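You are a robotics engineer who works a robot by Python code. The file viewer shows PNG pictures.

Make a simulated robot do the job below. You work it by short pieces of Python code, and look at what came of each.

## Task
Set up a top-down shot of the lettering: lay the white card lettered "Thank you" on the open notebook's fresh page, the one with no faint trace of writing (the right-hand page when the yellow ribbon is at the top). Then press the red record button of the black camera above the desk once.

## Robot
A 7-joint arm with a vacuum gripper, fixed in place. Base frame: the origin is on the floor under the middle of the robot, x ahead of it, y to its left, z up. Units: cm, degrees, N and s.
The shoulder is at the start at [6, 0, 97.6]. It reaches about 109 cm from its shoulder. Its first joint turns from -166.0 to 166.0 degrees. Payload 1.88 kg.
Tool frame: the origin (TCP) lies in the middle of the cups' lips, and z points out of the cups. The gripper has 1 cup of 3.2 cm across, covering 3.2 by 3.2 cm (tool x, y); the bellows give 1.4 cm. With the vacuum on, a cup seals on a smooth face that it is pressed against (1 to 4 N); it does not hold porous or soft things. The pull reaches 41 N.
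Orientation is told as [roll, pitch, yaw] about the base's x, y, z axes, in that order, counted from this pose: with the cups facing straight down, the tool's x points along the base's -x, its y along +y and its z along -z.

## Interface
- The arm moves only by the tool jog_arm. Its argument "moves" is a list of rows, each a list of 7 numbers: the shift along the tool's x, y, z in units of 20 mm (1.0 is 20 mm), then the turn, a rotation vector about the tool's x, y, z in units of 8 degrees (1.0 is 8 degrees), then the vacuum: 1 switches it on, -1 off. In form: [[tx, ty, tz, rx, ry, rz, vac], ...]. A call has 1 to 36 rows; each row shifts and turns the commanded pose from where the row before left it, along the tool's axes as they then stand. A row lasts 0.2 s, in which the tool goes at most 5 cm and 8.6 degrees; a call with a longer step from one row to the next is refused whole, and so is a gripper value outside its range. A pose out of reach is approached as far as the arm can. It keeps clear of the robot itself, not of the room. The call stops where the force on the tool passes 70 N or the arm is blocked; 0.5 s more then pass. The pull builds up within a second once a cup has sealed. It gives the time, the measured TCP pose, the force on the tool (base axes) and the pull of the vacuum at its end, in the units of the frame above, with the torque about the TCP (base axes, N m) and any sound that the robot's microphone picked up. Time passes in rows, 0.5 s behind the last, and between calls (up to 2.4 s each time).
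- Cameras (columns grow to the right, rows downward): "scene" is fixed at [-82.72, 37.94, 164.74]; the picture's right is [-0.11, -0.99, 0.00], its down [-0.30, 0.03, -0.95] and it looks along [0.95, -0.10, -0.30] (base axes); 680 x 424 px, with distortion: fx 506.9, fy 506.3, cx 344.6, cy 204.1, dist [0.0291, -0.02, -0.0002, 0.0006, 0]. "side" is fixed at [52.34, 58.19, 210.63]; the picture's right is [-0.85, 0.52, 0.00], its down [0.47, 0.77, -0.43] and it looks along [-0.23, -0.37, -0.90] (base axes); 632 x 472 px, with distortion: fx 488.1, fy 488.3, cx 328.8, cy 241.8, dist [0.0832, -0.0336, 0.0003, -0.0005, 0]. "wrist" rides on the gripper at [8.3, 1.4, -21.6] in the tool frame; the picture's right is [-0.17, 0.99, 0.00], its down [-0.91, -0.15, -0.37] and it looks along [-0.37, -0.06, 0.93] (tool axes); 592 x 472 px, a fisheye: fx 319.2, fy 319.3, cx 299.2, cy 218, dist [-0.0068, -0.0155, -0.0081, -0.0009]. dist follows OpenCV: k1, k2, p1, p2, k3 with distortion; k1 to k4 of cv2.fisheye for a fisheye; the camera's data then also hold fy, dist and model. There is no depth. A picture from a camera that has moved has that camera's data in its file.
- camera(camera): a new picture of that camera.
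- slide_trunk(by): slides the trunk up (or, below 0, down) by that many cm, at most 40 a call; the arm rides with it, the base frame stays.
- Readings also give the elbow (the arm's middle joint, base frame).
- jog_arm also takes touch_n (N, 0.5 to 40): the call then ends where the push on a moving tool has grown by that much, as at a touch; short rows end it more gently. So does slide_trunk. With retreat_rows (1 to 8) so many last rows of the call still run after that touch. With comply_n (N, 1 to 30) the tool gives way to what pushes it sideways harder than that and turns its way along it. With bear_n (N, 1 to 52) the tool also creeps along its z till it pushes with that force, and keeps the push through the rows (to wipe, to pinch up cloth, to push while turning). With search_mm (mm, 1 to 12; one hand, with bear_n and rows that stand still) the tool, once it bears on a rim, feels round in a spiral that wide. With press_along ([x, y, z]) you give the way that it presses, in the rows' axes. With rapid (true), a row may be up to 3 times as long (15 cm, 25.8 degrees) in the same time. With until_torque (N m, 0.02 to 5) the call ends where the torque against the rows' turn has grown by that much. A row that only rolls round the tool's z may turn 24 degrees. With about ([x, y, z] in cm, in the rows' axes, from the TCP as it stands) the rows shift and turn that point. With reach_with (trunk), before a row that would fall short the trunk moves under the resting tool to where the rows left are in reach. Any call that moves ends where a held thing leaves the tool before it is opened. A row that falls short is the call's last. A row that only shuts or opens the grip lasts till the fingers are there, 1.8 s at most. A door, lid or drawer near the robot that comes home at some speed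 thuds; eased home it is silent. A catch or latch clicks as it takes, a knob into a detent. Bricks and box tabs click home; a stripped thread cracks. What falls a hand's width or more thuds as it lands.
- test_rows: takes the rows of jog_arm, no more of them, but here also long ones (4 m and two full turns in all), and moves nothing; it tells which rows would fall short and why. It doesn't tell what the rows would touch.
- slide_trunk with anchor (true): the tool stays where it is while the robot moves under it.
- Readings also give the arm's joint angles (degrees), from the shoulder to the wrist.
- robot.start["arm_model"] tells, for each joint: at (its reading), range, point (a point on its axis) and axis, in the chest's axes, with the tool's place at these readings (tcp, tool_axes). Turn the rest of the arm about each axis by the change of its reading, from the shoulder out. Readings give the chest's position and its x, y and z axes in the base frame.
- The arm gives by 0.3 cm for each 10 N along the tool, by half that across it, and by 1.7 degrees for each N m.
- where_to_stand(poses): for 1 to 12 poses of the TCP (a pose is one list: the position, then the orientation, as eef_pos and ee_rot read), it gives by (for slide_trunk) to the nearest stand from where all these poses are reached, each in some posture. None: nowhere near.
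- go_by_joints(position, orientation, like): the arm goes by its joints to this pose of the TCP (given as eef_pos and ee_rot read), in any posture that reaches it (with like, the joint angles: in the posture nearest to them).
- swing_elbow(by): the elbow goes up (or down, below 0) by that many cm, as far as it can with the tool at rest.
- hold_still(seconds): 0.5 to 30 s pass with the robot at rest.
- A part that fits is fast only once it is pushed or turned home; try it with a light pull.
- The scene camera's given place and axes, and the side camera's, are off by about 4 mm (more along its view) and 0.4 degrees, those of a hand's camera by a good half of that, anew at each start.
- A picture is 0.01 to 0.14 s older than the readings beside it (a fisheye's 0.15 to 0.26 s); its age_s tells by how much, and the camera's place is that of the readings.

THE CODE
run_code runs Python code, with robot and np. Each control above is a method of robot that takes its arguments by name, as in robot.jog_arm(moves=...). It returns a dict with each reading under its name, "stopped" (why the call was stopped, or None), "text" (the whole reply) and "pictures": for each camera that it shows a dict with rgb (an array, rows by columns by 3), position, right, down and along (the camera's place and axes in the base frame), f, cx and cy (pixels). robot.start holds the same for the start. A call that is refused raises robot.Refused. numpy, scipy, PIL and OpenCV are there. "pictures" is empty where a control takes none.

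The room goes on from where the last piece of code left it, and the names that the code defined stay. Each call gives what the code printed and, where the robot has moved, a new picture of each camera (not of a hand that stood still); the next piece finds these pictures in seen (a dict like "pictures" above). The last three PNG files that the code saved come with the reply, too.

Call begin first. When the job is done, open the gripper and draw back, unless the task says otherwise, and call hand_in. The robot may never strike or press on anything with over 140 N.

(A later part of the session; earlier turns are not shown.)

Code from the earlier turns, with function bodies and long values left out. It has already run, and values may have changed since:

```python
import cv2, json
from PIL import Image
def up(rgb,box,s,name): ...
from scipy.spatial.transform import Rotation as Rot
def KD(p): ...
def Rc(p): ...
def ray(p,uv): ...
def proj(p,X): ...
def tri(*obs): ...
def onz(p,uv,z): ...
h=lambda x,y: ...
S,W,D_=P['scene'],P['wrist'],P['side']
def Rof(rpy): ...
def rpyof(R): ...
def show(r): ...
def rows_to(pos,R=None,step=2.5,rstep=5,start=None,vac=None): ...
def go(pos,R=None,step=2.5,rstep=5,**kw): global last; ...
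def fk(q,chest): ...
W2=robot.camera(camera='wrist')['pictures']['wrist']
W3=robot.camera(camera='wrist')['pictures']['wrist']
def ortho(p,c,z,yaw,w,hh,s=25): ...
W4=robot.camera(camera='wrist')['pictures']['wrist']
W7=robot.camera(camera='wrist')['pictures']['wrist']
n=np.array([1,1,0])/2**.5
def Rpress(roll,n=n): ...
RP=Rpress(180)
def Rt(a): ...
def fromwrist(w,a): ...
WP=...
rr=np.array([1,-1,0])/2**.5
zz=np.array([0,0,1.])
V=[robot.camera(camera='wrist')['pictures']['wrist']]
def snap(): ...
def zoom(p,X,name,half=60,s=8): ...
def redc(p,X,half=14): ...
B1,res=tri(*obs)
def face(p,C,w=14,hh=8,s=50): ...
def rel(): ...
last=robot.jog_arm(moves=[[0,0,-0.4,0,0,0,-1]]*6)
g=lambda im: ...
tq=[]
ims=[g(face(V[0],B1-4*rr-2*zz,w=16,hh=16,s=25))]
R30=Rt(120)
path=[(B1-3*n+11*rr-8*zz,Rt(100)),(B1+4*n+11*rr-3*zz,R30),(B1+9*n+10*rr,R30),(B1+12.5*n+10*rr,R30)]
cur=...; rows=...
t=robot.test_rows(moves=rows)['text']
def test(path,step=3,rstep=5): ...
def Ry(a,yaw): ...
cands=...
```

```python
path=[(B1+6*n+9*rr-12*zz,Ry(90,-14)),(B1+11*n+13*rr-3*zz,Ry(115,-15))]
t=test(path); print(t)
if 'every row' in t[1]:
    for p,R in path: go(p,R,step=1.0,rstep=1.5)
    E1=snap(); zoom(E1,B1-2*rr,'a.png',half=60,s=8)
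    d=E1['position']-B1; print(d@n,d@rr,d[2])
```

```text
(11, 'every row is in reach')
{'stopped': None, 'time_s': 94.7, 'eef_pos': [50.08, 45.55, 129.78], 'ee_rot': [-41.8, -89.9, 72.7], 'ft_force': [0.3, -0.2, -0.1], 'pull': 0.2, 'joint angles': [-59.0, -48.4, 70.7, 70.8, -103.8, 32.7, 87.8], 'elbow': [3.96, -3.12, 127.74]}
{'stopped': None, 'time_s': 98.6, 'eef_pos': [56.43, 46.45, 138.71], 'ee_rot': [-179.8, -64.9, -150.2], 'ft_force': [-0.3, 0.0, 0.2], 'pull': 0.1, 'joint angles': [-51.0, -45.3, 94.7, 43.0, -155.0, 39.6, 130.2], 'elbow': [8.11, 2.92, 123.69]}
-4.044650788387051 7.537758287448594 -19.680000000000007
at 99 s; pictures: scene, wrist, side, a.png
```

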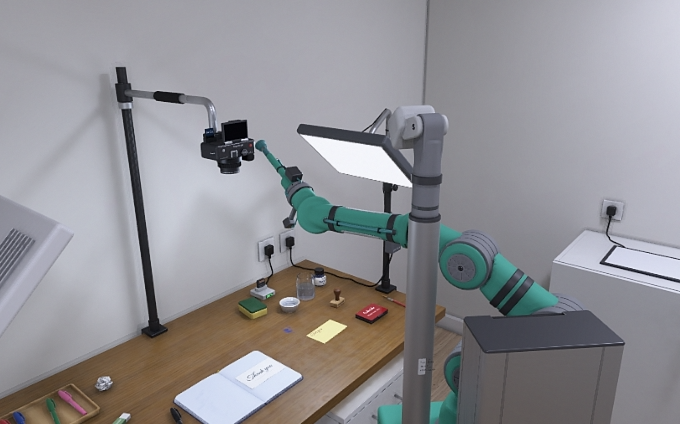

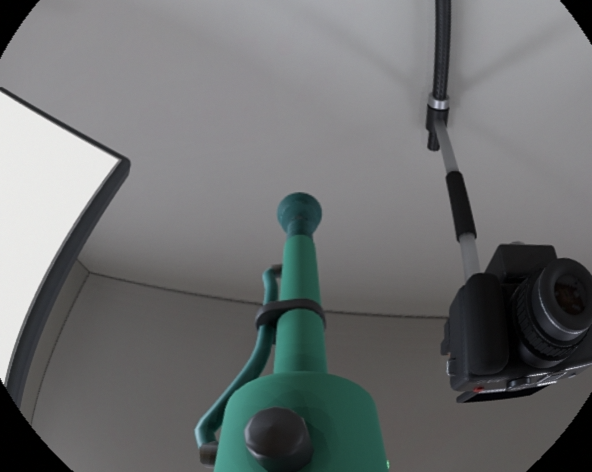

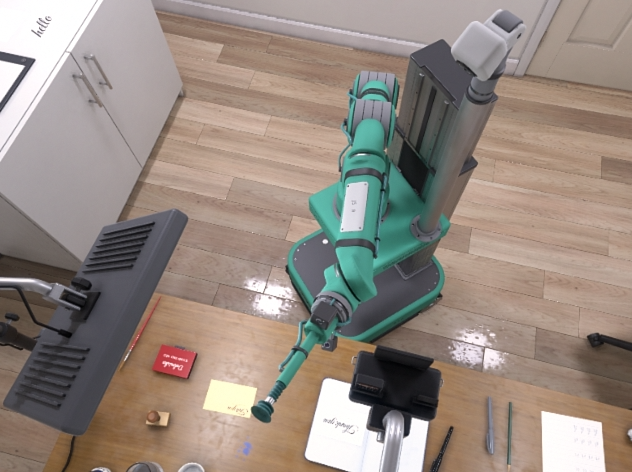

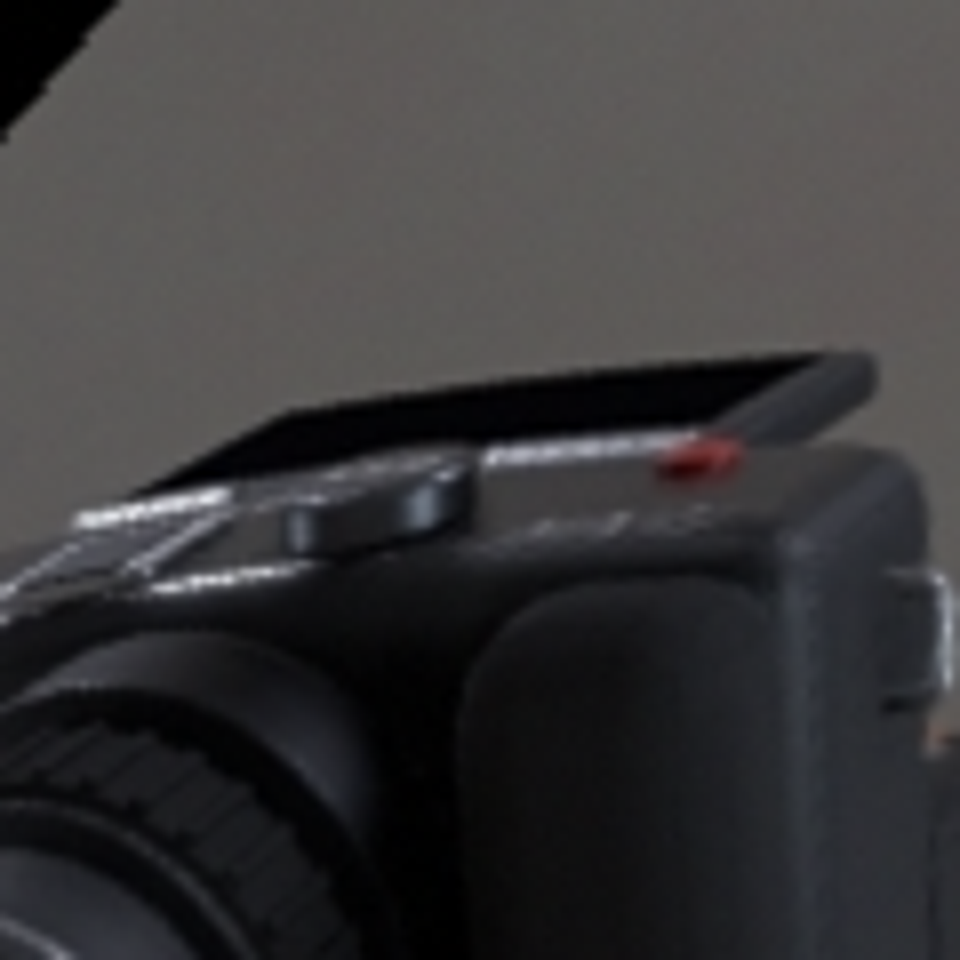

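```python
back=[(B1+6*n+9*rr-12*zz,Ry(90,-14)),(np.array([36.3,40,127]),RP),WP[2],WP[1],WP[0]]
t=test(back,step=4,rstep=7); print(t)
if 'every row' in t[1]:
    for p,R in back: go(p,R,step=1.5,rstep=2)
print('desk corner',onz(W4,(119,381),74),onz(W2,h(186,729),74),onz(S,h(890,617),74))
print('cabinet top corner',tri((S,h(1108,524)),(W,h(250,708))),tri((S,h(1173,461)),(W,h(211,800))))
print('cab floor',onz(W,h(365,512),0),onz(W,h(90,312),0),onz(D_,h(364,188),0))
print('cab door gap top',tri((W,h(33,541)),(D_,h(133,104))))
print('brush',onz(D_,h(322,592),74.3),onz(D_,h(240,738),74.3))
```

```text
(23, 'every row is in reach')
{'stopped': None, 'time_s': 102.2, 'eef_pos': [49.91, 45.65, 129.86], 'ee_rot': [-0.3, -89.8, 31.4], 'ft_force': [-0.7, 0.2, 0.5], 'pull': 0.1, 'joint angles': [-59.4, -48.4, 70.3, 73.6, -108.2, 33.4, 92.6], 'elbow': [4.09, -3.3, 129.64]}
{'stopped': None, 'time_s': 104.8, 'eef_pos': [36.41, 39.88, 126.94], 'ee_rot': [-167.8, -89.8, -147.5], 'ft_force': [0.8, -0.8, -1.0], 'pull': 0.1, 'joint angles': [-65.0, -75.5, 67.3, 101.0, -104.3, 23.7, 92.7], 'elbow': [-1.75, -16.3, 124.95]}
{'stopped': None, 'time_s': 108.4, 'eef_pos': [36.54, 40.86, 112.7], 'ee_rot': [0.3, -59.8, 44.9], 'ft_force': [0.9, -0.3, 0.9], 'pull': 0.0, 'joint angles': [-61.2, -39.9, 28.4, 117.3, -48.7, 23.6, 43.3], 'elbow': [-0.43, -10.98, 134.7]}
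{'stopped': None, 'time_s': 111.7, 'eef_pos': [36.81, 36.79, 99.64], 'ee_rot': [0.2, -30.1, 44.5], 'ft_force': [-0.5, 0.3, 0.5], 'pull': 0.0, 'joint angles': [-52.2, -22.8, 21.4, 113.8, -17.2, 44.0, -0.3], 'elbow': [3.27, -3.14, 136.97]}
{'stopped': None, 'time_s': 115.4, 'eef_pos': [36.2, 29.96, 90.36], 'ee_rot': [-0.1, 0.0, 45.4], 'ft_force': [0.1, 0.2, 0.8], 'pull': 0.0, 'joint angles': [-44.8, -5.3, 19.8, 104.3, -20.1, 71.8, -20.5], 'elbow': [10.81, 4.73, 136.31]}
desk corner [ 76.45362861 -15.31033085  74.        ] [ 76.510244   -15.32392708  74.        ] [ 75.7846933 -15.194298   74.       ]
cabinet top corner (array([ 99.91, -67.83,  78.99]), [0.26, 0.26]) (array([ 134.01, -101.9 ,   78.81]), [0.27, 0.27])
cab floor [100.87923518 -69.61097467   0.        ] [  22.79442531 -147.9363106     0.        ] [  21.99584232 -147.78557106    0.        ]
cab door gap top (array([  60.46, -106.55,   79.83]), [0.52, 0.52])
brush [69.18992003 -8.32507949 74.3       ] [86.50713089  5.38470372 74.3       ]
at 115 s; pictures: scene, wrist, side
```

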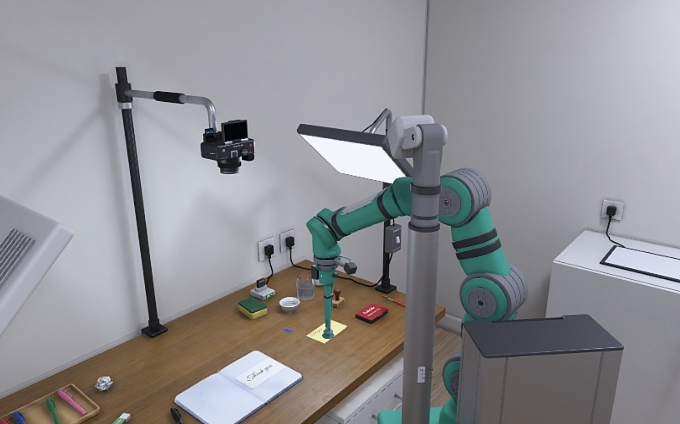

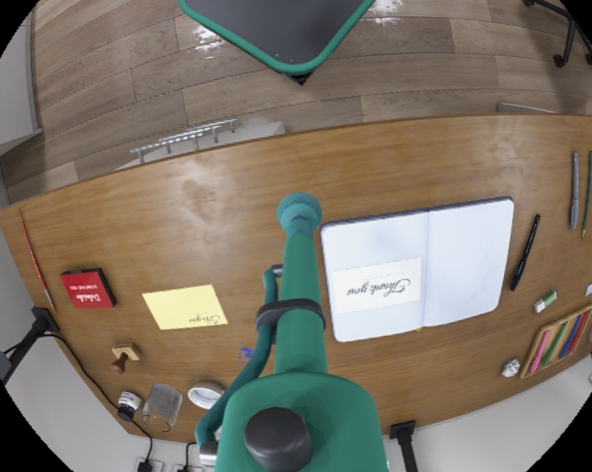

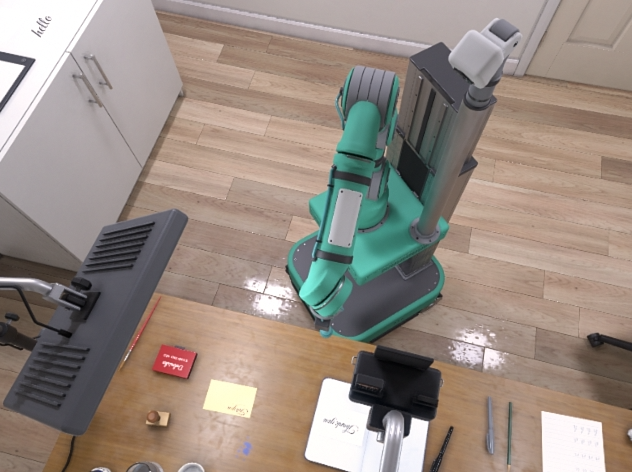

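```python
C0=np.array([76.4,-15.3,74.])
def Rdir(d,xhint):
    z=np.array(d,float); z/=np.linalg.norm(z); x=np.array(xhint,float); x-=z*(x@z); x/=np.linalg.norm(x); return np.array([x,np.cross(z,x),z]).T
for yaw in (8,12,16):
    dd=np.array([np.cos(np.radians(42))*np.sin(np.radians(yaw)),np.cos(np.radians(42))*np.cos(np.radians(yaw)),-np.sin(np.radians(42))])
    RC=Rdir(dd,[-1,0.3,0])
    path=[(np.array([42,0,88.]),Rof([0,0,0])),(np.array([50,-22,85.]),Rof([15,0,-15])),(C0-8*dd-[6,0,0],RC),(C0-6*dd,RC),(C0+2.5*dd,RC)]
    print(yaw,test(path,step=5,rstep=8))
```

```text
8 (21, 'would fall short: row 19 (row 19: the arm is stretched; short by 0.5 cm and 0.0 degrees; another posture of the arm reaches the last pose; with reach_with the robot looks for a place from which the rows are in reach)')
12 (21, 'every row is in reach')
16 (21, 'every row is in reach')
at 115 s; pictures: scene, wrist, side
```

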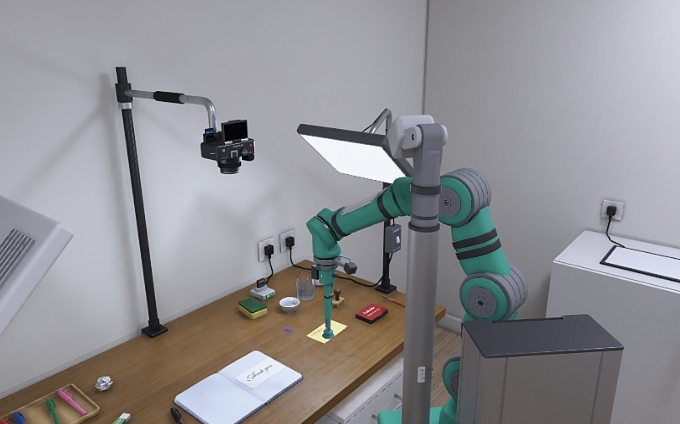

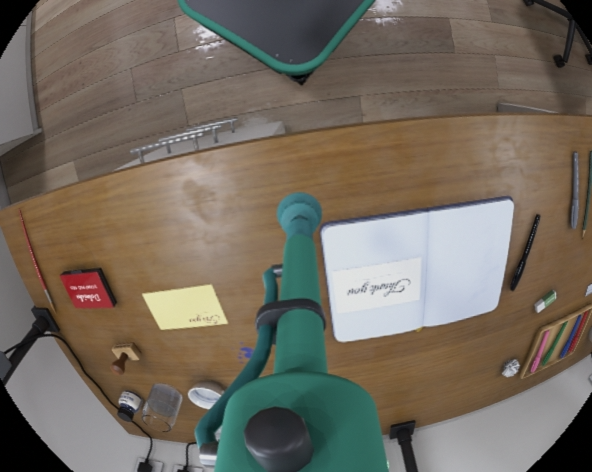

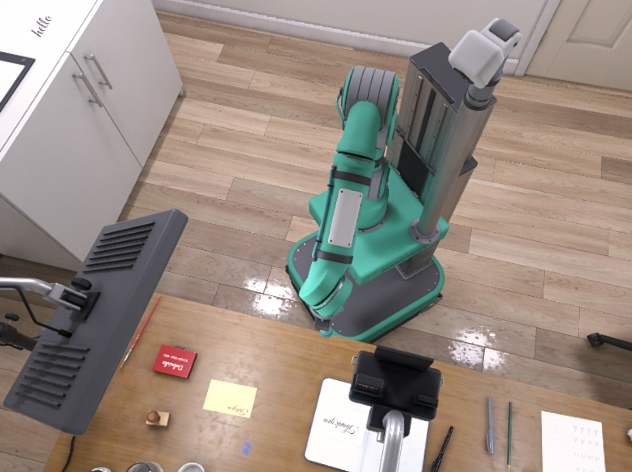

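```python
yaw=13
dd=np.array([np.cos(np.radians(42))*np.sin(np.radians(yaw)),np.cos(np.radians(42))*np.cos(np.radians(yaw)),-np.sin(np.radians(42))])
RC=Rdir(dd,[-1,0.3,0])
go([40,0,88],Rof([0,0,0]),step=2,rstep=3)
go([50,-24,84],Rof([15,0,-15]),step=2,rstep=3)
go(C0-7*dd-[8,0,0],RC,step=1.5,rstep=2.5)
K=[snap()]; zoom(K[-1],C0,'a.png',half=40,s=10)
print(fk(last['joint angles'],last['chest position'])[0].round(1).tolist())
```

```text
{'stopped': None, 'time_s': 119.0, 'eef_pos': [40.09, -0.09, 87.86], 'ee_rot': [0.4, 0.1, 0.2], 'ft_force': [-0.3, 0.1, -0.8], 'pull': 0.0, 'joint angles': [0.4, -17.4, 22.8, 117.8, -18.0, 66.8, -19.0], 'elbow': [5.77, 0.11, 136.36]}
{'stopped': None, 'time_s': 122.8, 'eef_pos': [49.79, -23.97, 84.32], 'ee_rot': [14.5, 0.0, -15.3], 'ft_force': [-0.2, -0.1, 0.4], 'pull': 0.1, 'joint angles': [37.0, 11.8, 21.1, 90.8, -5.3, 73.7, -50.1], 'elbow': [20.42, -10.68, 131.88]}
{'stopped': None, 'time_s': 126.3, 'eef_pos': [67.34, -20.32, 78.64], 'ee_rot': [48.1, 1.8, -14.6], 'ft_force': [0.3, -0.2, -0.4], 'pull': 0.0, 'joint angles': [37.2, 52.2, 12.7, 55.2, 10.4, 103.8, -67.8], 'elbow': [33.81, -21.16, 114.95]}
[[6.2, -0.2, 80.8], [6.2, -0.2, 98.1], [18.6, -9.7, 110.2], [34.3, -21.5, 115.1], [44.3, -29.1, 112.3], [62.2, -42.7, 99.3], [63.4, -37.7, 94.6], [67.3, -20.5, 78.9]]
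at 127 s; pictures: scene, wrist, side, a.png
```

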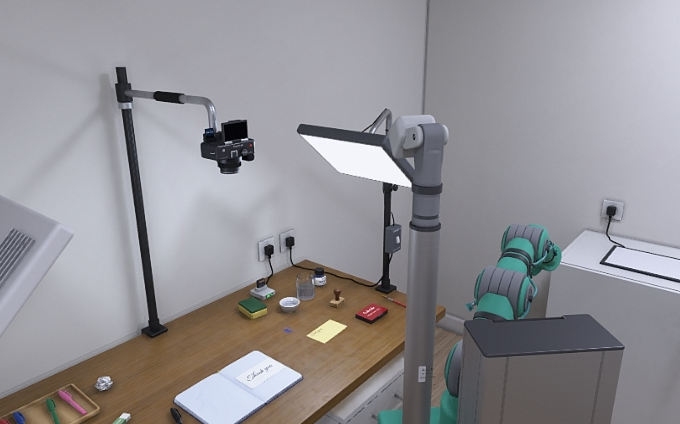

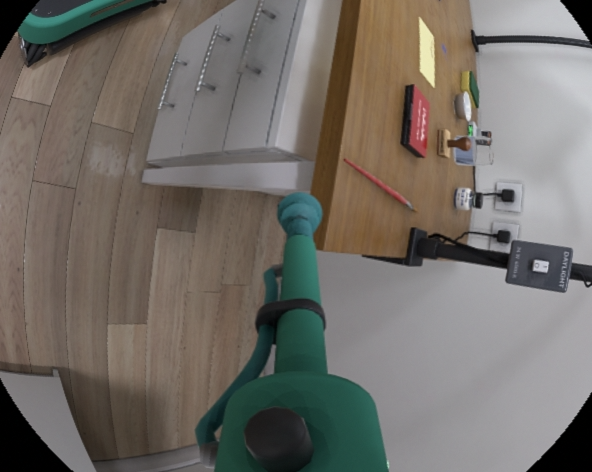

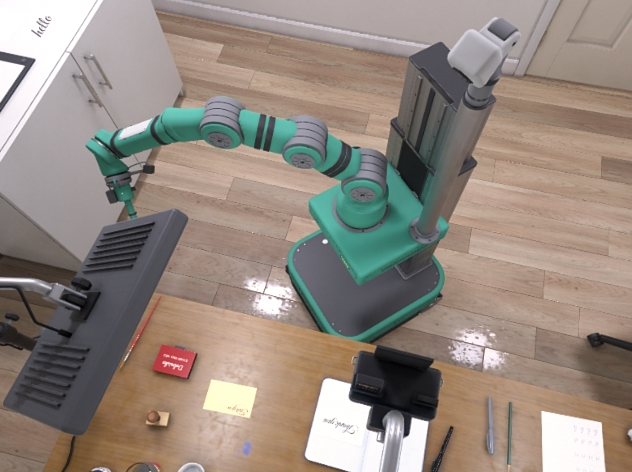

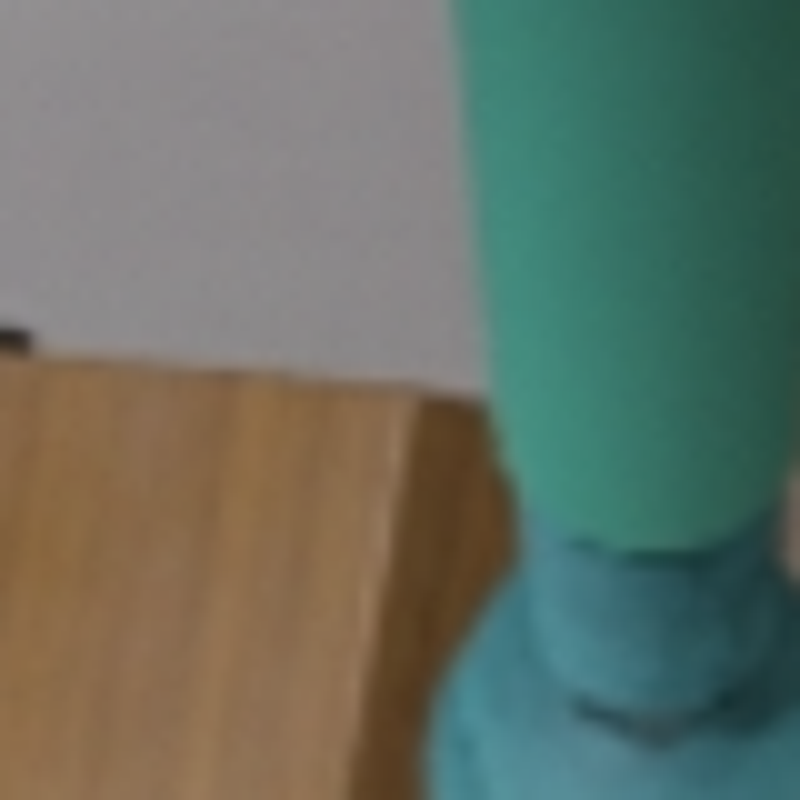

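```python
xC,yC=RC[:,0],RC[:,1]
for off in (-5*dd+7*yC+1*xC, -4*dd-6*yC+1*xC, -4*dd-4.5*xC+0*yC):
    go(C0-7*dd+(off-(off@dd)*dd)+1.5*xC,RC,step=1.5) if False else None
    t=test([(C0+off,RC)]); print(t)
    if 'every row' in t[1]:
        go(C0+off,RC,step=1.2); K.append(snap())
tiles=[];org=[]
for p in K:
    c=proj(p,C0)[0].round().astype(int); org.append(c-20)
    tiles.append(cv2.resize(g(p['rgb'][c[1]-20:c[1]+20,c[0]-20:c[0]+20]),None,fx=12,fy=12,interpolation=cv2.INTER_CUBIC))
while len(tiles)<4: tiles.append(tiles[0]*0)
Image.fromarray(np.vstack([np.hstack(tiles[:2]),np.hstack(tiles[2:])])).save('a.png')
```

```text
(4, 'every row is in reach')
{'stopped': None, 'time_s': 129.7, 'eef_pos': [75.76, -14.2, 82.59], 'ee_rot': [48.1, 1.8, -14.6], 'ft_force': [-1.1, 0.0, 0.1], 'pull': 0.2, 'joint angles': [29.4, 59.4, 6.8, 43.7, 11.6, 107.0, -57.2], 'elbow': [37.79, -18.25, 112.5]}
(5, 'every row is in reach')
{'stopped': None, 'time_s': 132.8, 'eef_pos': [73.63, -21.88, 72.29], 'ee_rot': [48.2, 1.8, -14.7], 'ft_force': [-0.1, -0.4, 0.0], 'pull': 0.0, 'joint angles': [35.1, 74.5, 3.9, 33.5, 7.8, 110.5, -64.1], 'elbow': [38.22, -22.75, 103.51]}
(3, 'would fall short: row 2, 3 (row 2: the arm is stretched; short by 0.9 cm and 0.0 degrees; no clear posture reaches the last pose from here; it does with the tool turned by [-3.0, -10.0, -11.0] degrees about the base axes; with reach_with the robot looks for a place from which the rows are in reach)')
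at 133 s; pictures: scene, wrist, side, a.png
```

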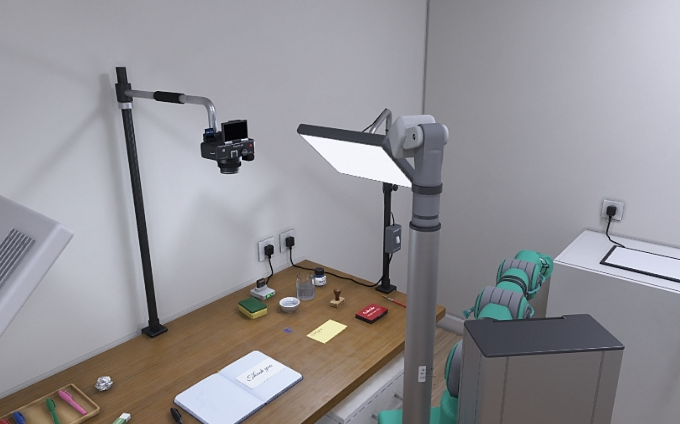

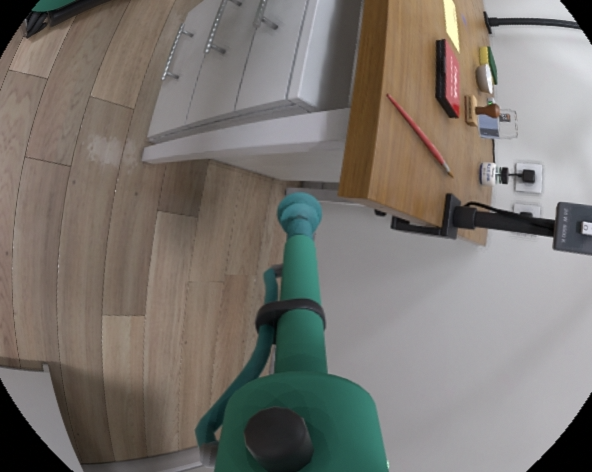

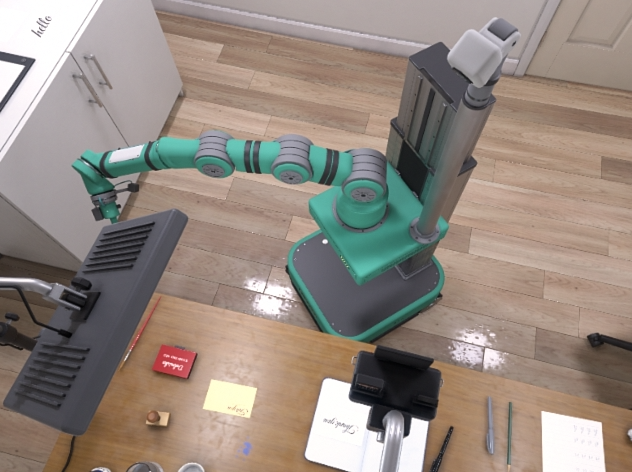

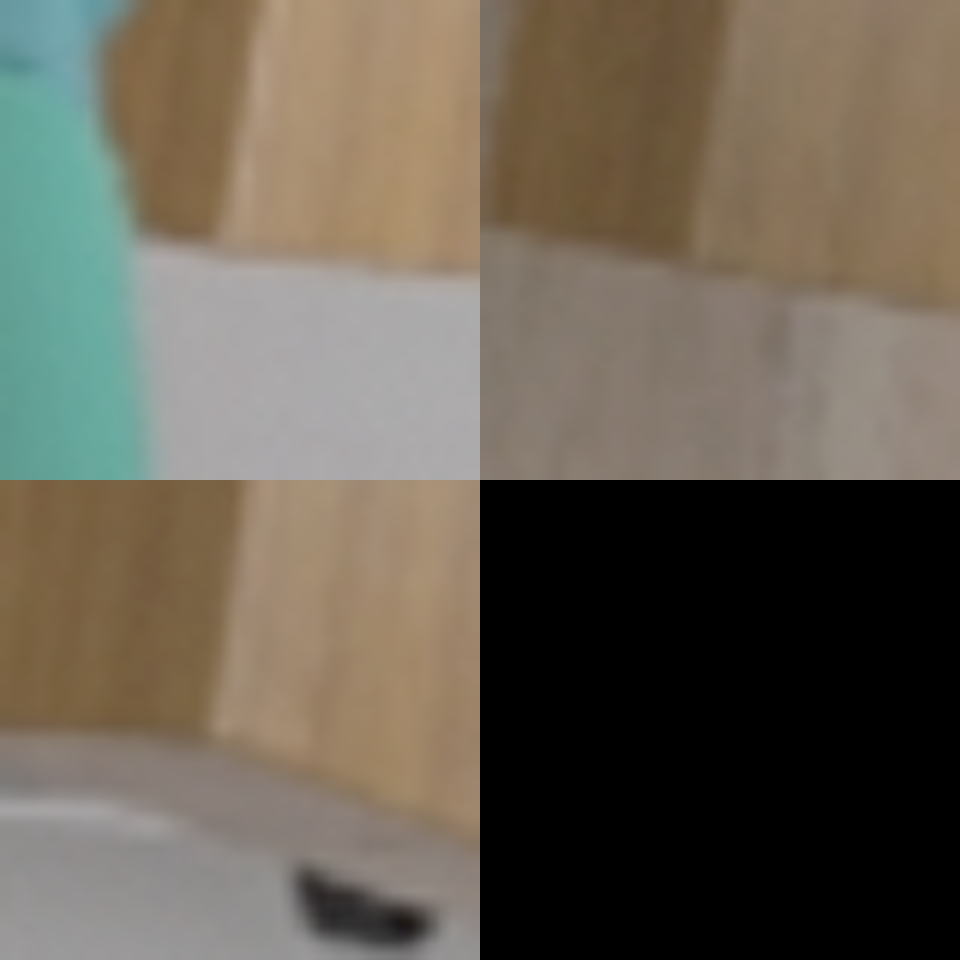

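```python
px=[(216,248),(690-480,262),(208,740-480)]
ob=[(p,o+(np.array(q)+.5)/12-.5) for p,o,q in zip(K,org,px)]
C1,res=tri(*ob); print(C1,res)
def relc():
    d=np.array(last['eef_pos'])-C1; print('  rel x,y,depth',(RC.T@d).round(2))
go(C1-4*dd,RC,step=1.0); go(C1-1.2*dd,RC,step=0.4); relc()
def meas(k=6):
    a=[]
    for i in range(k):
        r=robot.hold_still(seconds=0.5); a.append(list(r['ft_force'])+list(r['wrist_torque']))
    a=np.array(a).mean(0); return RC.T@a[:3],RC.T@a[3:]
F0,T0=meas(); print(F0.round(2),T0.round(3))
last=robot.jog_arm(moves=[[0,0,0.05,0,0,0,-1]]*30,touch_n=3); show(last); relc()
F1,T1=meas(); print((F1-F0).round(2),(T1-T0).round(3))
zoom(snap(),C1,'a.png',half=45,s=10)
```

```text
[ 76.42 -15.44  73.73] [0.07, 0.06, 0.03]
{'stopped': None, 'time_s': 134.9, 'eef_pos': [75.82, -18.23, 76.38], 'ee_rot': [47.6, 1.9, -14.6], 'ft_force': [0.1, 0.8, -0.5], 'pull': 0.0, 'joint angles': [31.9, 70.0, 4.2, 35.5, 9.1, 109.4, -59.9], 'elbow': [38.73, -20.33, 106.24]}
{'stopped': None, 'time_s': 136.6, 'eef_pos': [76.15, -16.37, 74.54], 'ee_rot': [48.2, 2.0, -14.6], 'ft_force': [0.2, 0.1, -0.3], 'pull': 0.0, 'joint angles': [30.7, 69.5, 6.0, 37.0, 11.7, 105.9, -59.2], 'elbow': [39.22, -19.87, 106.19]}
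  rel x,y,depth [ 0.05 -0.05 -1.26]
[-0.02  0.32 -0.12] [-0.002  0.006 -0.   ]
{'stopped': "stopped in row 30: the force on the tool changed by as much as was asked; the commanded pose now lies on the row's line, as far along as the tool got", 'time_s': 146.1, 'eef_pos': [76.5, -14.48, 72.77], 'ee_rot': [48.2, 2.1, -14.6], 'ft_force': [-0.7, -1.0, 2.4], 'pull': 0.1, 'joint angles': [29.3, 68.7, 7.8, 38.6, 14.1, 102.2, -58.4], 'elbow': [39.85, -18.92, 106.1]}
  >> stopped in row 30: the force on the tool changed by as much as was asked; the commanded pose now lies on the row's line, as far along as the tool got
  rel x,y,depth [ 0.13 -0.08  1.35]
[ 0.37  0.31 -2.43] [-0.017 -0.001 -0.005]
at 150 s; pictures: scene, wrist, side, a.png
```

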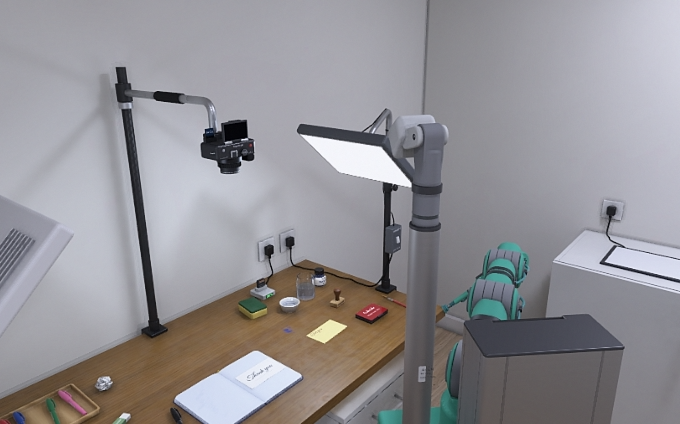

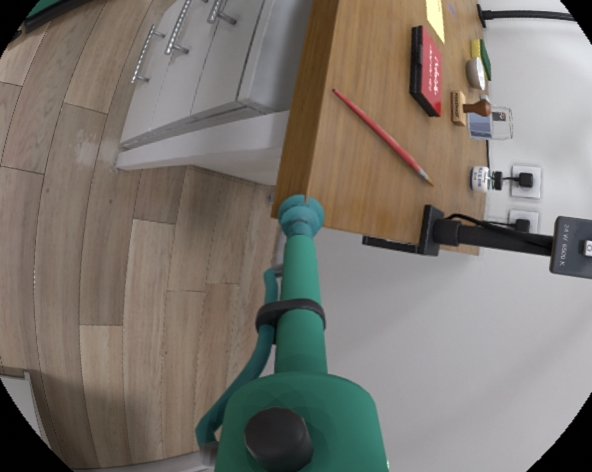

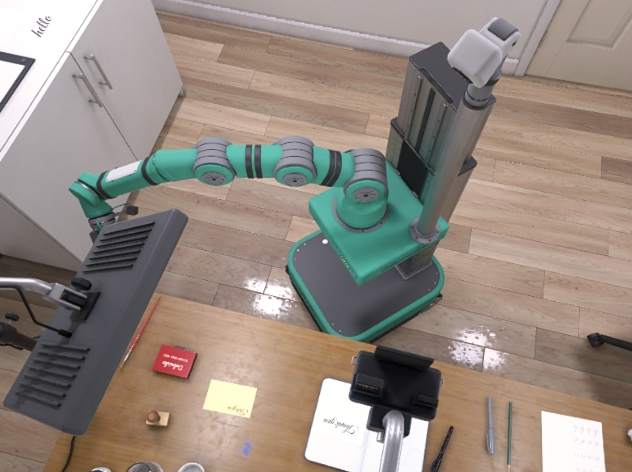

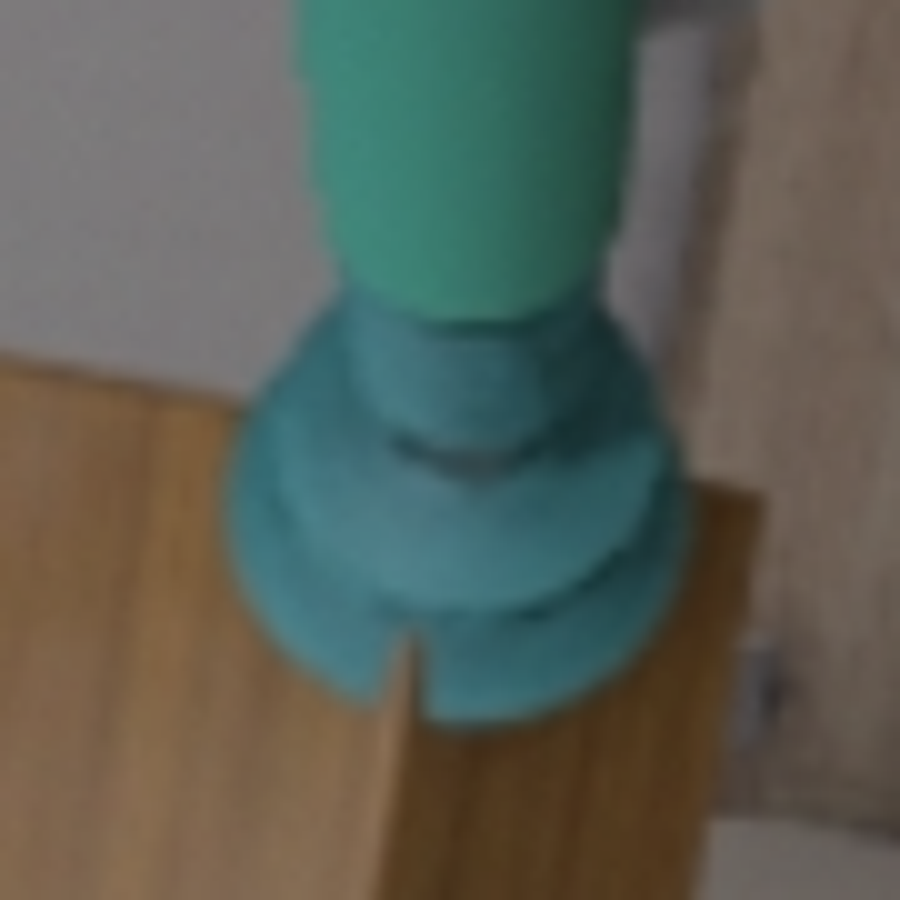

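```python
def meas(sec=3):
    r=robot.hold_still(seconds=sec); return RC.T@np.array(r['ft_force']),RC.T@np.array(r['wrist_torque'])
log=[]
def rec():
    F,Tq=meas(); p=robot.camera(camera='wrist')['pictures']['wrist']
    d=RC.T@(np.array(last['eef_pos'])-C1); log.append((d,F,Tq,p)); print(d.round(2),F.round(2),Tq.round(3))
rec()
for i in range(7):
    last=robot.jog_arm(moves=[[0,0,-0.0625,0,0,0,-1]]*2); rec()
tiles=[cv2.resize(g(l[3]['rgb'][180:250,265:335]),None,fx=5,fy=5,interpolation=cv2.INTER_CUBIC) for l in log]
Image.fromarray(np.vstack([np.hstack(tiles[:4]),np.hstack(tiles[4:])])).save('a.png')
```

```text
[ 0.13 -0.08  1.35] [ 1.48 -0.76 -1.37] [0.003 0.006 0.007]
[ 0.01 -0.08  1.28] [ 0.87  0.03 -1.57] [-0.001 -0.035 -0.024]
[0.   0.02 0.84] [ 0.78  0.73 -0.5 ] [ 0.019 -0.011  0.003]
[ 0.08 -0.03  0.67] [0.73 0.6  1.15] [-0.017  0.01   0.011]
[ 0.21 -0.07  0.53] [0.25 1.02 0.25] [-0.009  0.024 -0.018]
[ 0.05 -0.06  0.29] [0.35 0.42 0.33] [ 0.01  -0.04   0.046]
[ 0.06 -0.02  0.1 ] [-0.23 -0.32  0.23] [ 0.041 -0.001  0.001]
[ 0.06  0.01 -0.36] [-0.42  0.07  0.5 ] [ 0.036 -0.007 -0.021]
at 178 s; pictures: scene, wrist, side, a.png
```

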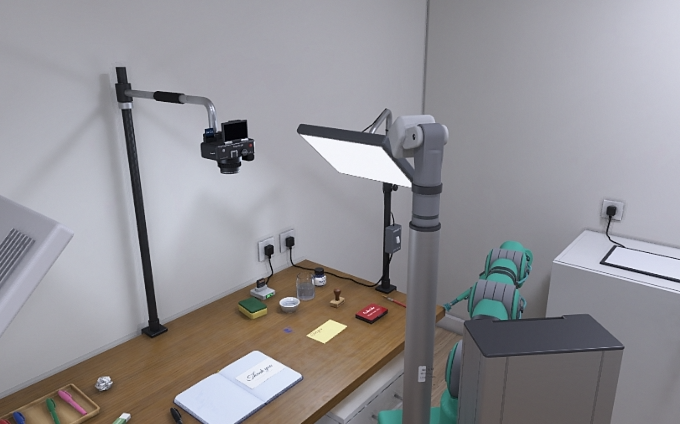

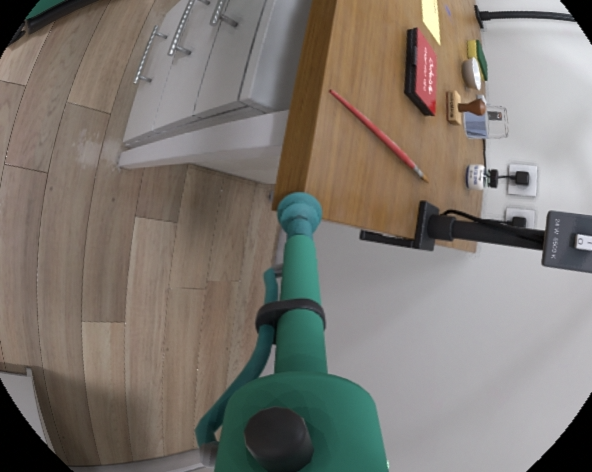

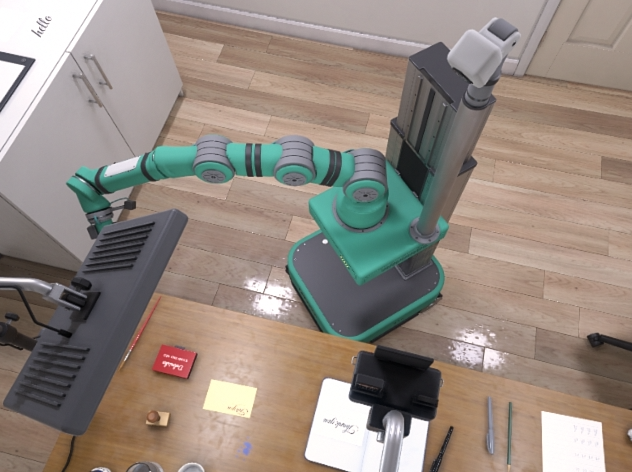

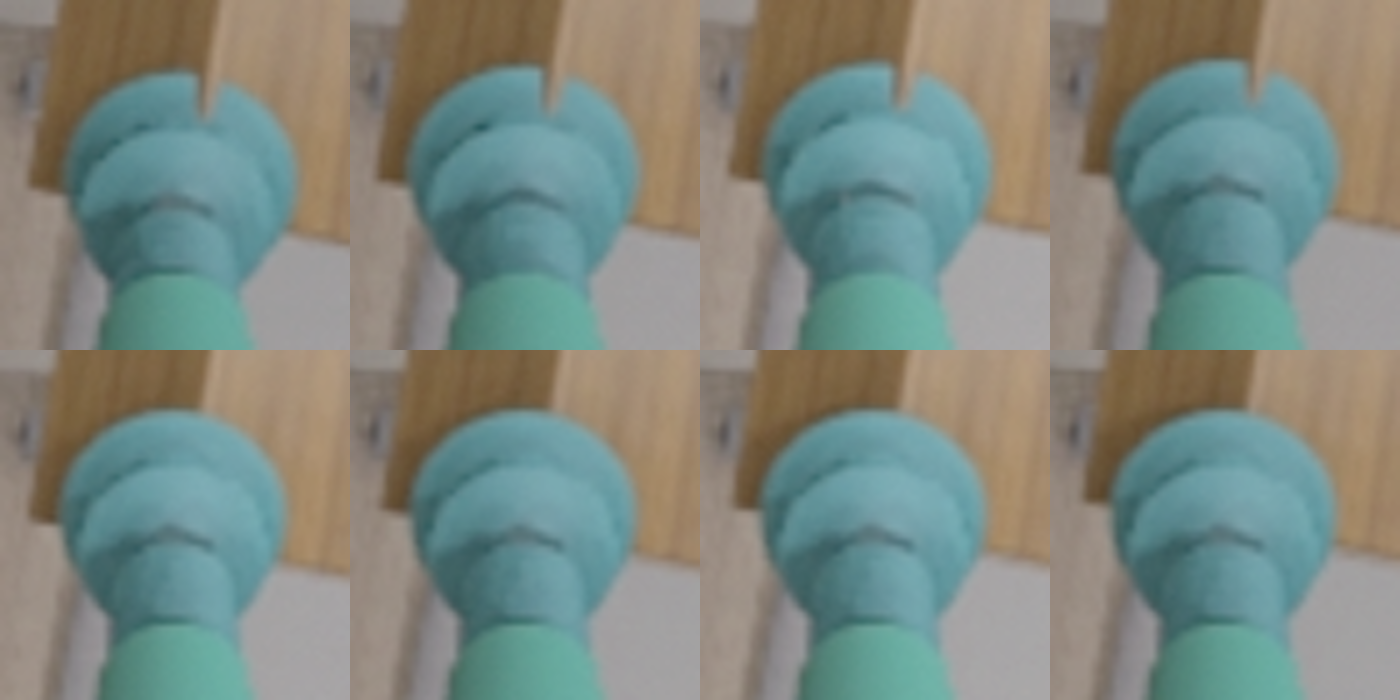

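```python
def quiet(pos,R,step):
    global last
    last=robot.jog_arm(moves=rows_to(pos,R,step=step)); 
    if last['stopped']: print(last['stopped'])
def avg(k=8):
    a=[]
    for i in range(k):
        r=robot.hold_still(seconds=0.5); a.append(list(r['ft_force'])+list(r['wrist_torque']))
    a=np.array(a).mean(0); return RC.T@a[:3],RC.T@a[3:]
PL=[]
def probe(a,b,depth=0.65):
    base=C1-a*xC-b*yC
    quiet(base-0.7*dd,RC,0.5); quiet(base+depth*dd,RC,0.2)
    F,Tq=avg(); p=robot.camera(camera='wrist')['pictures']['wrist']
    d=RC.T@(np.array(last['eef_pos'])-C1); PL.append(((-d[0],-d[1],d[2]),F,Tq,p))
    print('corner at',(-d[:2]).round(2),'depth',d[2].round(2),'F',F.round(2),'T',Tq.round(3))
    quiet(base-0.7*dd,RC,0.4)
quiet(C1-0.8*dd,RC,0.3); print('zero',avg(12))
for rad in (0.0,0.37,0.6,0.8,1.0,1.2,1.4,1.6):
    probe(0.32*rad,0.95*rad)
def sheet(L,name):
    tiles=[cv2.resize(g(l[3]['rgb'][180:250,265:335]),None,fx=5,fy=5,interpolation=cv2.INTER_CUBIC) for l in L]
    while len(tiles)%4: tiles.append(tiles[0]*0)
    Image.fromarray(np.vstack([np.hstack(tiles[i:i+4]) for i in range(0,len(tiles),4)])).save(name)
sheet(PL,'a.png')
```

```text
zero (array([ 0.21502667, -0.04422721, -0.00138971]), array([0.01271683, 0.00635526, 0.00143508]))
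corner at [-0.39  0.02] depth 0.77 F [ 0.34 -0.12  0.14] T [-0.005  0.011 -0.012]
corner at [0.04 0.22] depth 0.67 F [ 0.01  0.39 -0.26] T [-0.01  -0.004 -0.01 ]
corner at [0.33 0.52] depth 0.59 F [-0.02  0.4  -0.42] T [-0.013  0.016  0.01 ]
corner at [0.38 0.78] depth 0.61 F [-0.   -1.09 -1.31] T [-0.026  0.017 -0.018]
corner at [0.3  1.07] depth 0.64 F [-0.67 -1.31 -1.63] T [-0.031  0.001 -0.004]
corner at [0.53 1.24] depth 0.56 F [-0.71 -1.24 -1.41] T [-0.027  0.026  0.002]
corner at [0.46 1.2 ] depth 0.67 F [-0.3  -0.56 -0.88] T [-0.012  0.017 -0.   ]
corner at [0.61 1.41] depth 0.58 F [ 0.21  0.21 -0.14] T [ 0.005 -0.018 -0.001]
at 246 s; pictures: scene, wrist, side, a.png
```

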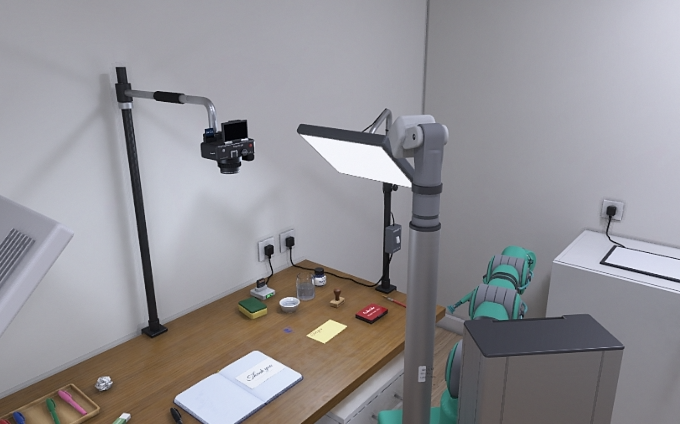

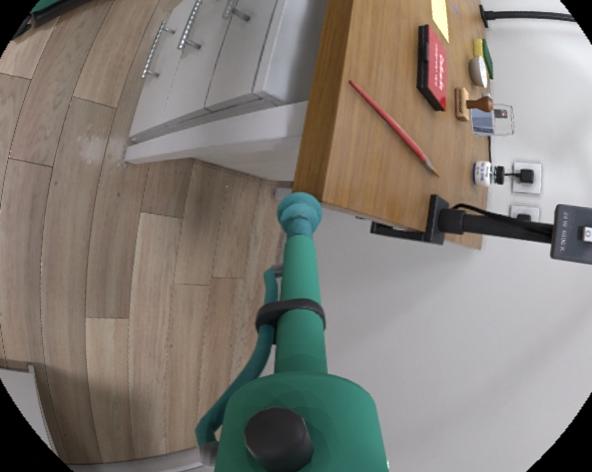

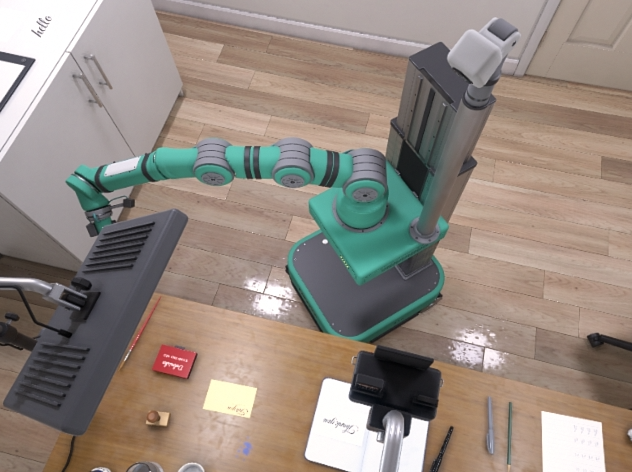

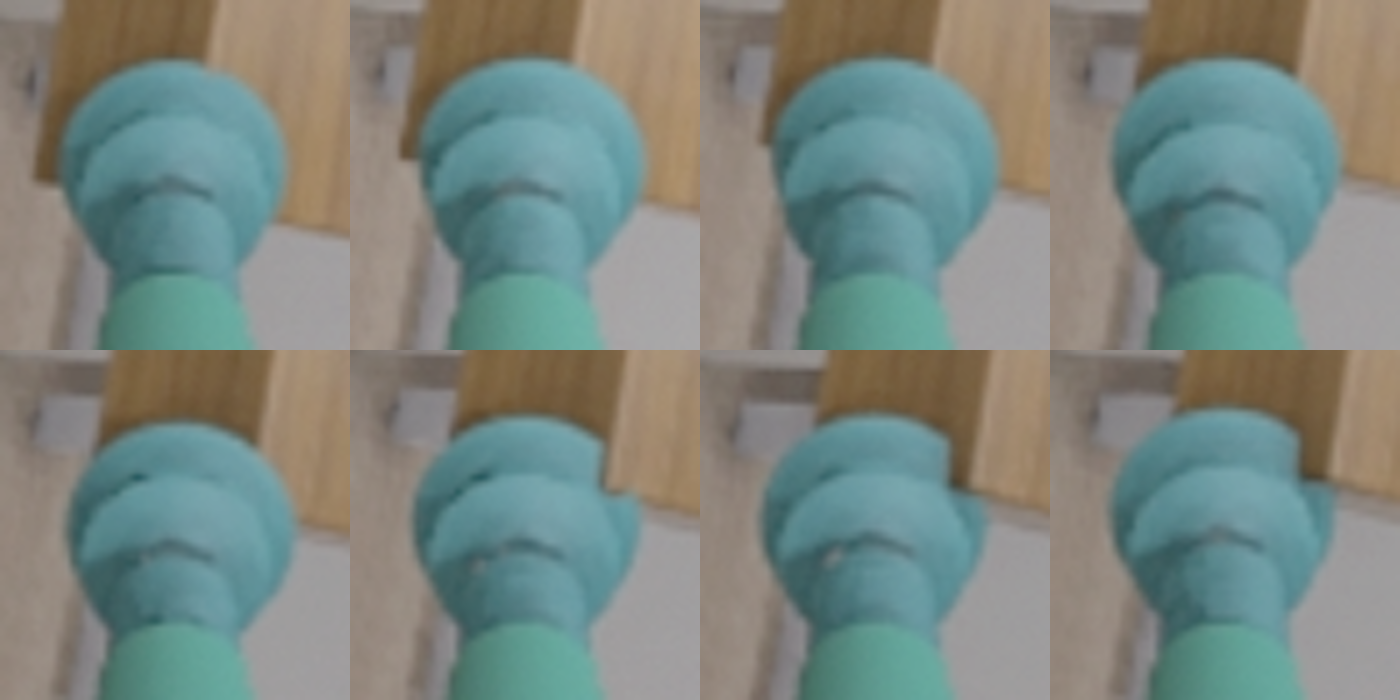

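```python
from scipy.ndimage import map_coordinates
from scipy.optimize import least_squares
def teal(p):
    a=p['rgb'].astype(float); return (a[...,1]+a[...,2]-2*a[...,0])/(a.sum(2)+10)
ANG=np.radians(np.linspace(-200,20,45))
def radii(p,c=(299.5,213.5)):
    t=teal(p); rs=np.arange(15,28,0.1); out=[]
    for a in ANG:
        v=map_coordinates(t,[c[1]+rs*np.sin(a),c[0]+rs*np.cos(a)],order=1)
        hi=np.median(v[:20]); lo=np.median(v[-15:]); th=(hi+lo)/2
        i=np.argmax(v<th)
        out.append(rs[i-1]+0.1*(v[i-1]-th)/(v[i-1]-v[i]) if i>0 and hi>0.2 else np.nan)
    return np.array(out)
REF=np.nanmean([radii(l[3]) for l in log[5:]],0)
def defl(p):
    d=radii(p)-REF; ok=np.isfinite(d); A=np.c_[np.cos(ANG),np.sin(ANG)][ok]
    return least_squares(lambda x:A@x-d[ok],[0,0],loss='cauchy',f_scale=0.25).x
for l in log: print(l[0].round(2),defl(l[3]).round(2))
for l in PL: print(np.round(l[0],2),defl(l[3]).round(2))
for p in K+[W3,W7,V[1]]: print('free',defl(p).round(2))
print([ (RC.T@e).round(2) for e in (n,-rr,-zz)])
```

```text
[ 0.13 -0.08  1.35] [1.36 2.33]
[ 0.01 -0.08  1.28] [0.22 1.13]
[0.   0.02 0.84] [0.82 0.59]
[ 0.08 -0.03  0.67] [0.35 0.02]
[ 0.21 -0.07  0.53] [0.   0.06]
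[ 0.05 -0.06  0.29] [0.01 0.01]
[ 0.06 -0.02  0.1 ] [-0. -0.]
[ 0.06  0.01 -0.36] [-0.01 -0.01]
[-0.39  0.02  0.77] [0.02 0.12]
[0.04 0.22 0.67] [ 1.72 -0.5 ]
[0.33 0.52 0.59] [ 2.47 -0.52]
[0.38 0.78 0.61] [ 0.7  -0.72]
[0.3  1.07 0.64] [1.88 2.39]
[0.53 1.24 0.56] [1.03 1.1 ]
[0.46 1.2  0.67] [0.24 0.88]
[0.61 1.41 0.58] [ 0.14 -0.39]
free [0.59 0.5 ]
free [0.23 0.58]
free [0.18 0.13]
free [-0.75  0.69]
free [-0.05  0.59]
free [0.05 1.7 ]
[array([-0.5 ,  0.59,  0.63]), array([0.86, 0.32, 0.39]), array([-0.03, -0.74,  0.67])]
at 246 s; pictures: none, as the robot has not moved
```

```python
MAP=[]
def wp(): return robot.camera(camera='wrist')['pictures']['wrist']
def first(a,b):
    global last
    base=C1-a*xC-b*yC
    quiet(base-0.55*dd,RC,0.5); quiet(base-0.4*dd,RC,0.5); p0=wp(); d0=defl(p0); seq=[]
    for k in range(9):
        last=robot.jog_arm(moves=[[0,0,0.075,0,0,0,-1]]); p=wp()
        d=RC.T@(np.array(last['eef_pos'])-C1); e=defl(p)-d0
        seq.append((-d[0],-d[1],d[2],*e,p))
        if np.hypot(*e)>0.7: break
    MAP.append(seq); s=np.array([q[:5] for q in seq])
    # depth by nominal step, anchored on mean reading
    dep=s[:,2].mean()+0.15*(np.arange(len(s))-(len(s)-1)/2)
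    print('at',s[:,:2].mean(0).round(2),' '.join(f'{z:.2f}:({u:.1f},{v:.1f})' for z,u,v in list(zip(dep,s[:,3],s[:,4]))[-4:]))
    last=robot.jog_arm(moves=[[0,0,-0.075*len(seq)/2,0,0,0,-1]]*2)
for rad in (0.0,0.4,0.7,0.95,1.2):
    first(0.32*rad,0.95*rad)
for ang in range(0,360,30):
    first(0.95*np.cos(np.radians(ang)),0.95*np.sin(np.radians(ang)))
```

```text
at [ 0.03 -0.05] 0.45:(-0.0,0.1) 0.60:(0.0,0.2) 0.75:(0.0,0.1) 0.90:(0.1,0.4)
at [0.13 0.22] 0.32:(-0.0,0.1) 0.47:(-0.0,0.1) 0.62:(0.0,0.2) 0.77:(0.9,0.0)
at [0.24 0.75] 0.16:(-0.0,0.0) 0.31:(-0.3,-0.5) 0.46:(0.2,-0.1) 0.61:(0.0,-0.8)
at [0.37 0.86] 0.34:(-0.3,-0.2) 0.49:(0.1,0.3) 0.64:(-0.0,0.2) 0.79:(0.9,-0.1)
at [0.44 1.05] -0.21:(-0.0,-0.0) -0.06:(-0.0,-0.0) 0.09:(-0.0,0.0) 0.24:(0.4,0.7)
at [1.03 0.11] 0.10:(0.0,0.0) 0.25:(0.0,0.1) 0.40:(-0.4,-0.2) 0.55:(-0.8,-0.4)
at [0.76 0.44] 0.08:(0.0,0.1) 0.23:(0.0,0.1) 0.38:(0.4,0.2) 0.53:(1.5,0.2)
at [0.33 0.77] -0.12:(0.0,0.0) 0.03:(-0.0,0.0) 0.18:(0.1,0.1) 0.33:(0.7,-0.5)
at [0.12 0.92] -0.10:(0.0,0.0) 0.05:(0.0,0.0) 0.20:(0.7,-0.1) 0.35:(0.9,0.1)
at [-0.35  0.81] 0.06:(-0.0,0.0) 0.21:(-0.0,0.0) 0.36:(0.2,0.2) 0.51:(1.5,0.1)
at [-0.84  0.37] 0.13:(-0.0,-0.0) 0.28:(0.1,0.0) 0.43:(0.4,0.2) 0.58:(1.1,0.5)
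at [-0.83 -0.08] 0.47:(0.0,0.0) 0.62:(0.0,0.0) 0.77:(0.0,0.1) 0.92:(0.4,1.1)
at [-0.93 -0.54] 0.22:(0.0,0.0) 0.37:(0.0,0.2) 0.52:(0.0,0.3) 0.67:(-0.5,1.2)
at [-0.65 -0.84] 0.45:(0.1,0.1) 0.60:(0.1,0.1) 0.75:(0.0,0.5) 0.90:(-0.6,0.3)
at [-0.1  -0.89] 0.34:(0.0,0.1) 0.49:(-0.3,0.5) 0.64:(-0.4,0.6) 0.79:(-2.0,-0.1)
at [ 0.44 -0.82] 0.16:(0.0,0.1) 0.31:(0.1,0.1) 0.46:(-0.4,-0.2) 0.61:(-0.9,-0.4)
at [ 0.76 -0.47] -0.14:(0.0,0.0) 0.01:(0.0,0.0) 0.16:(0.1,0.1) 0.31:(0.4,-0.6)
at 342 s; pictures: scene, wrist, side
```

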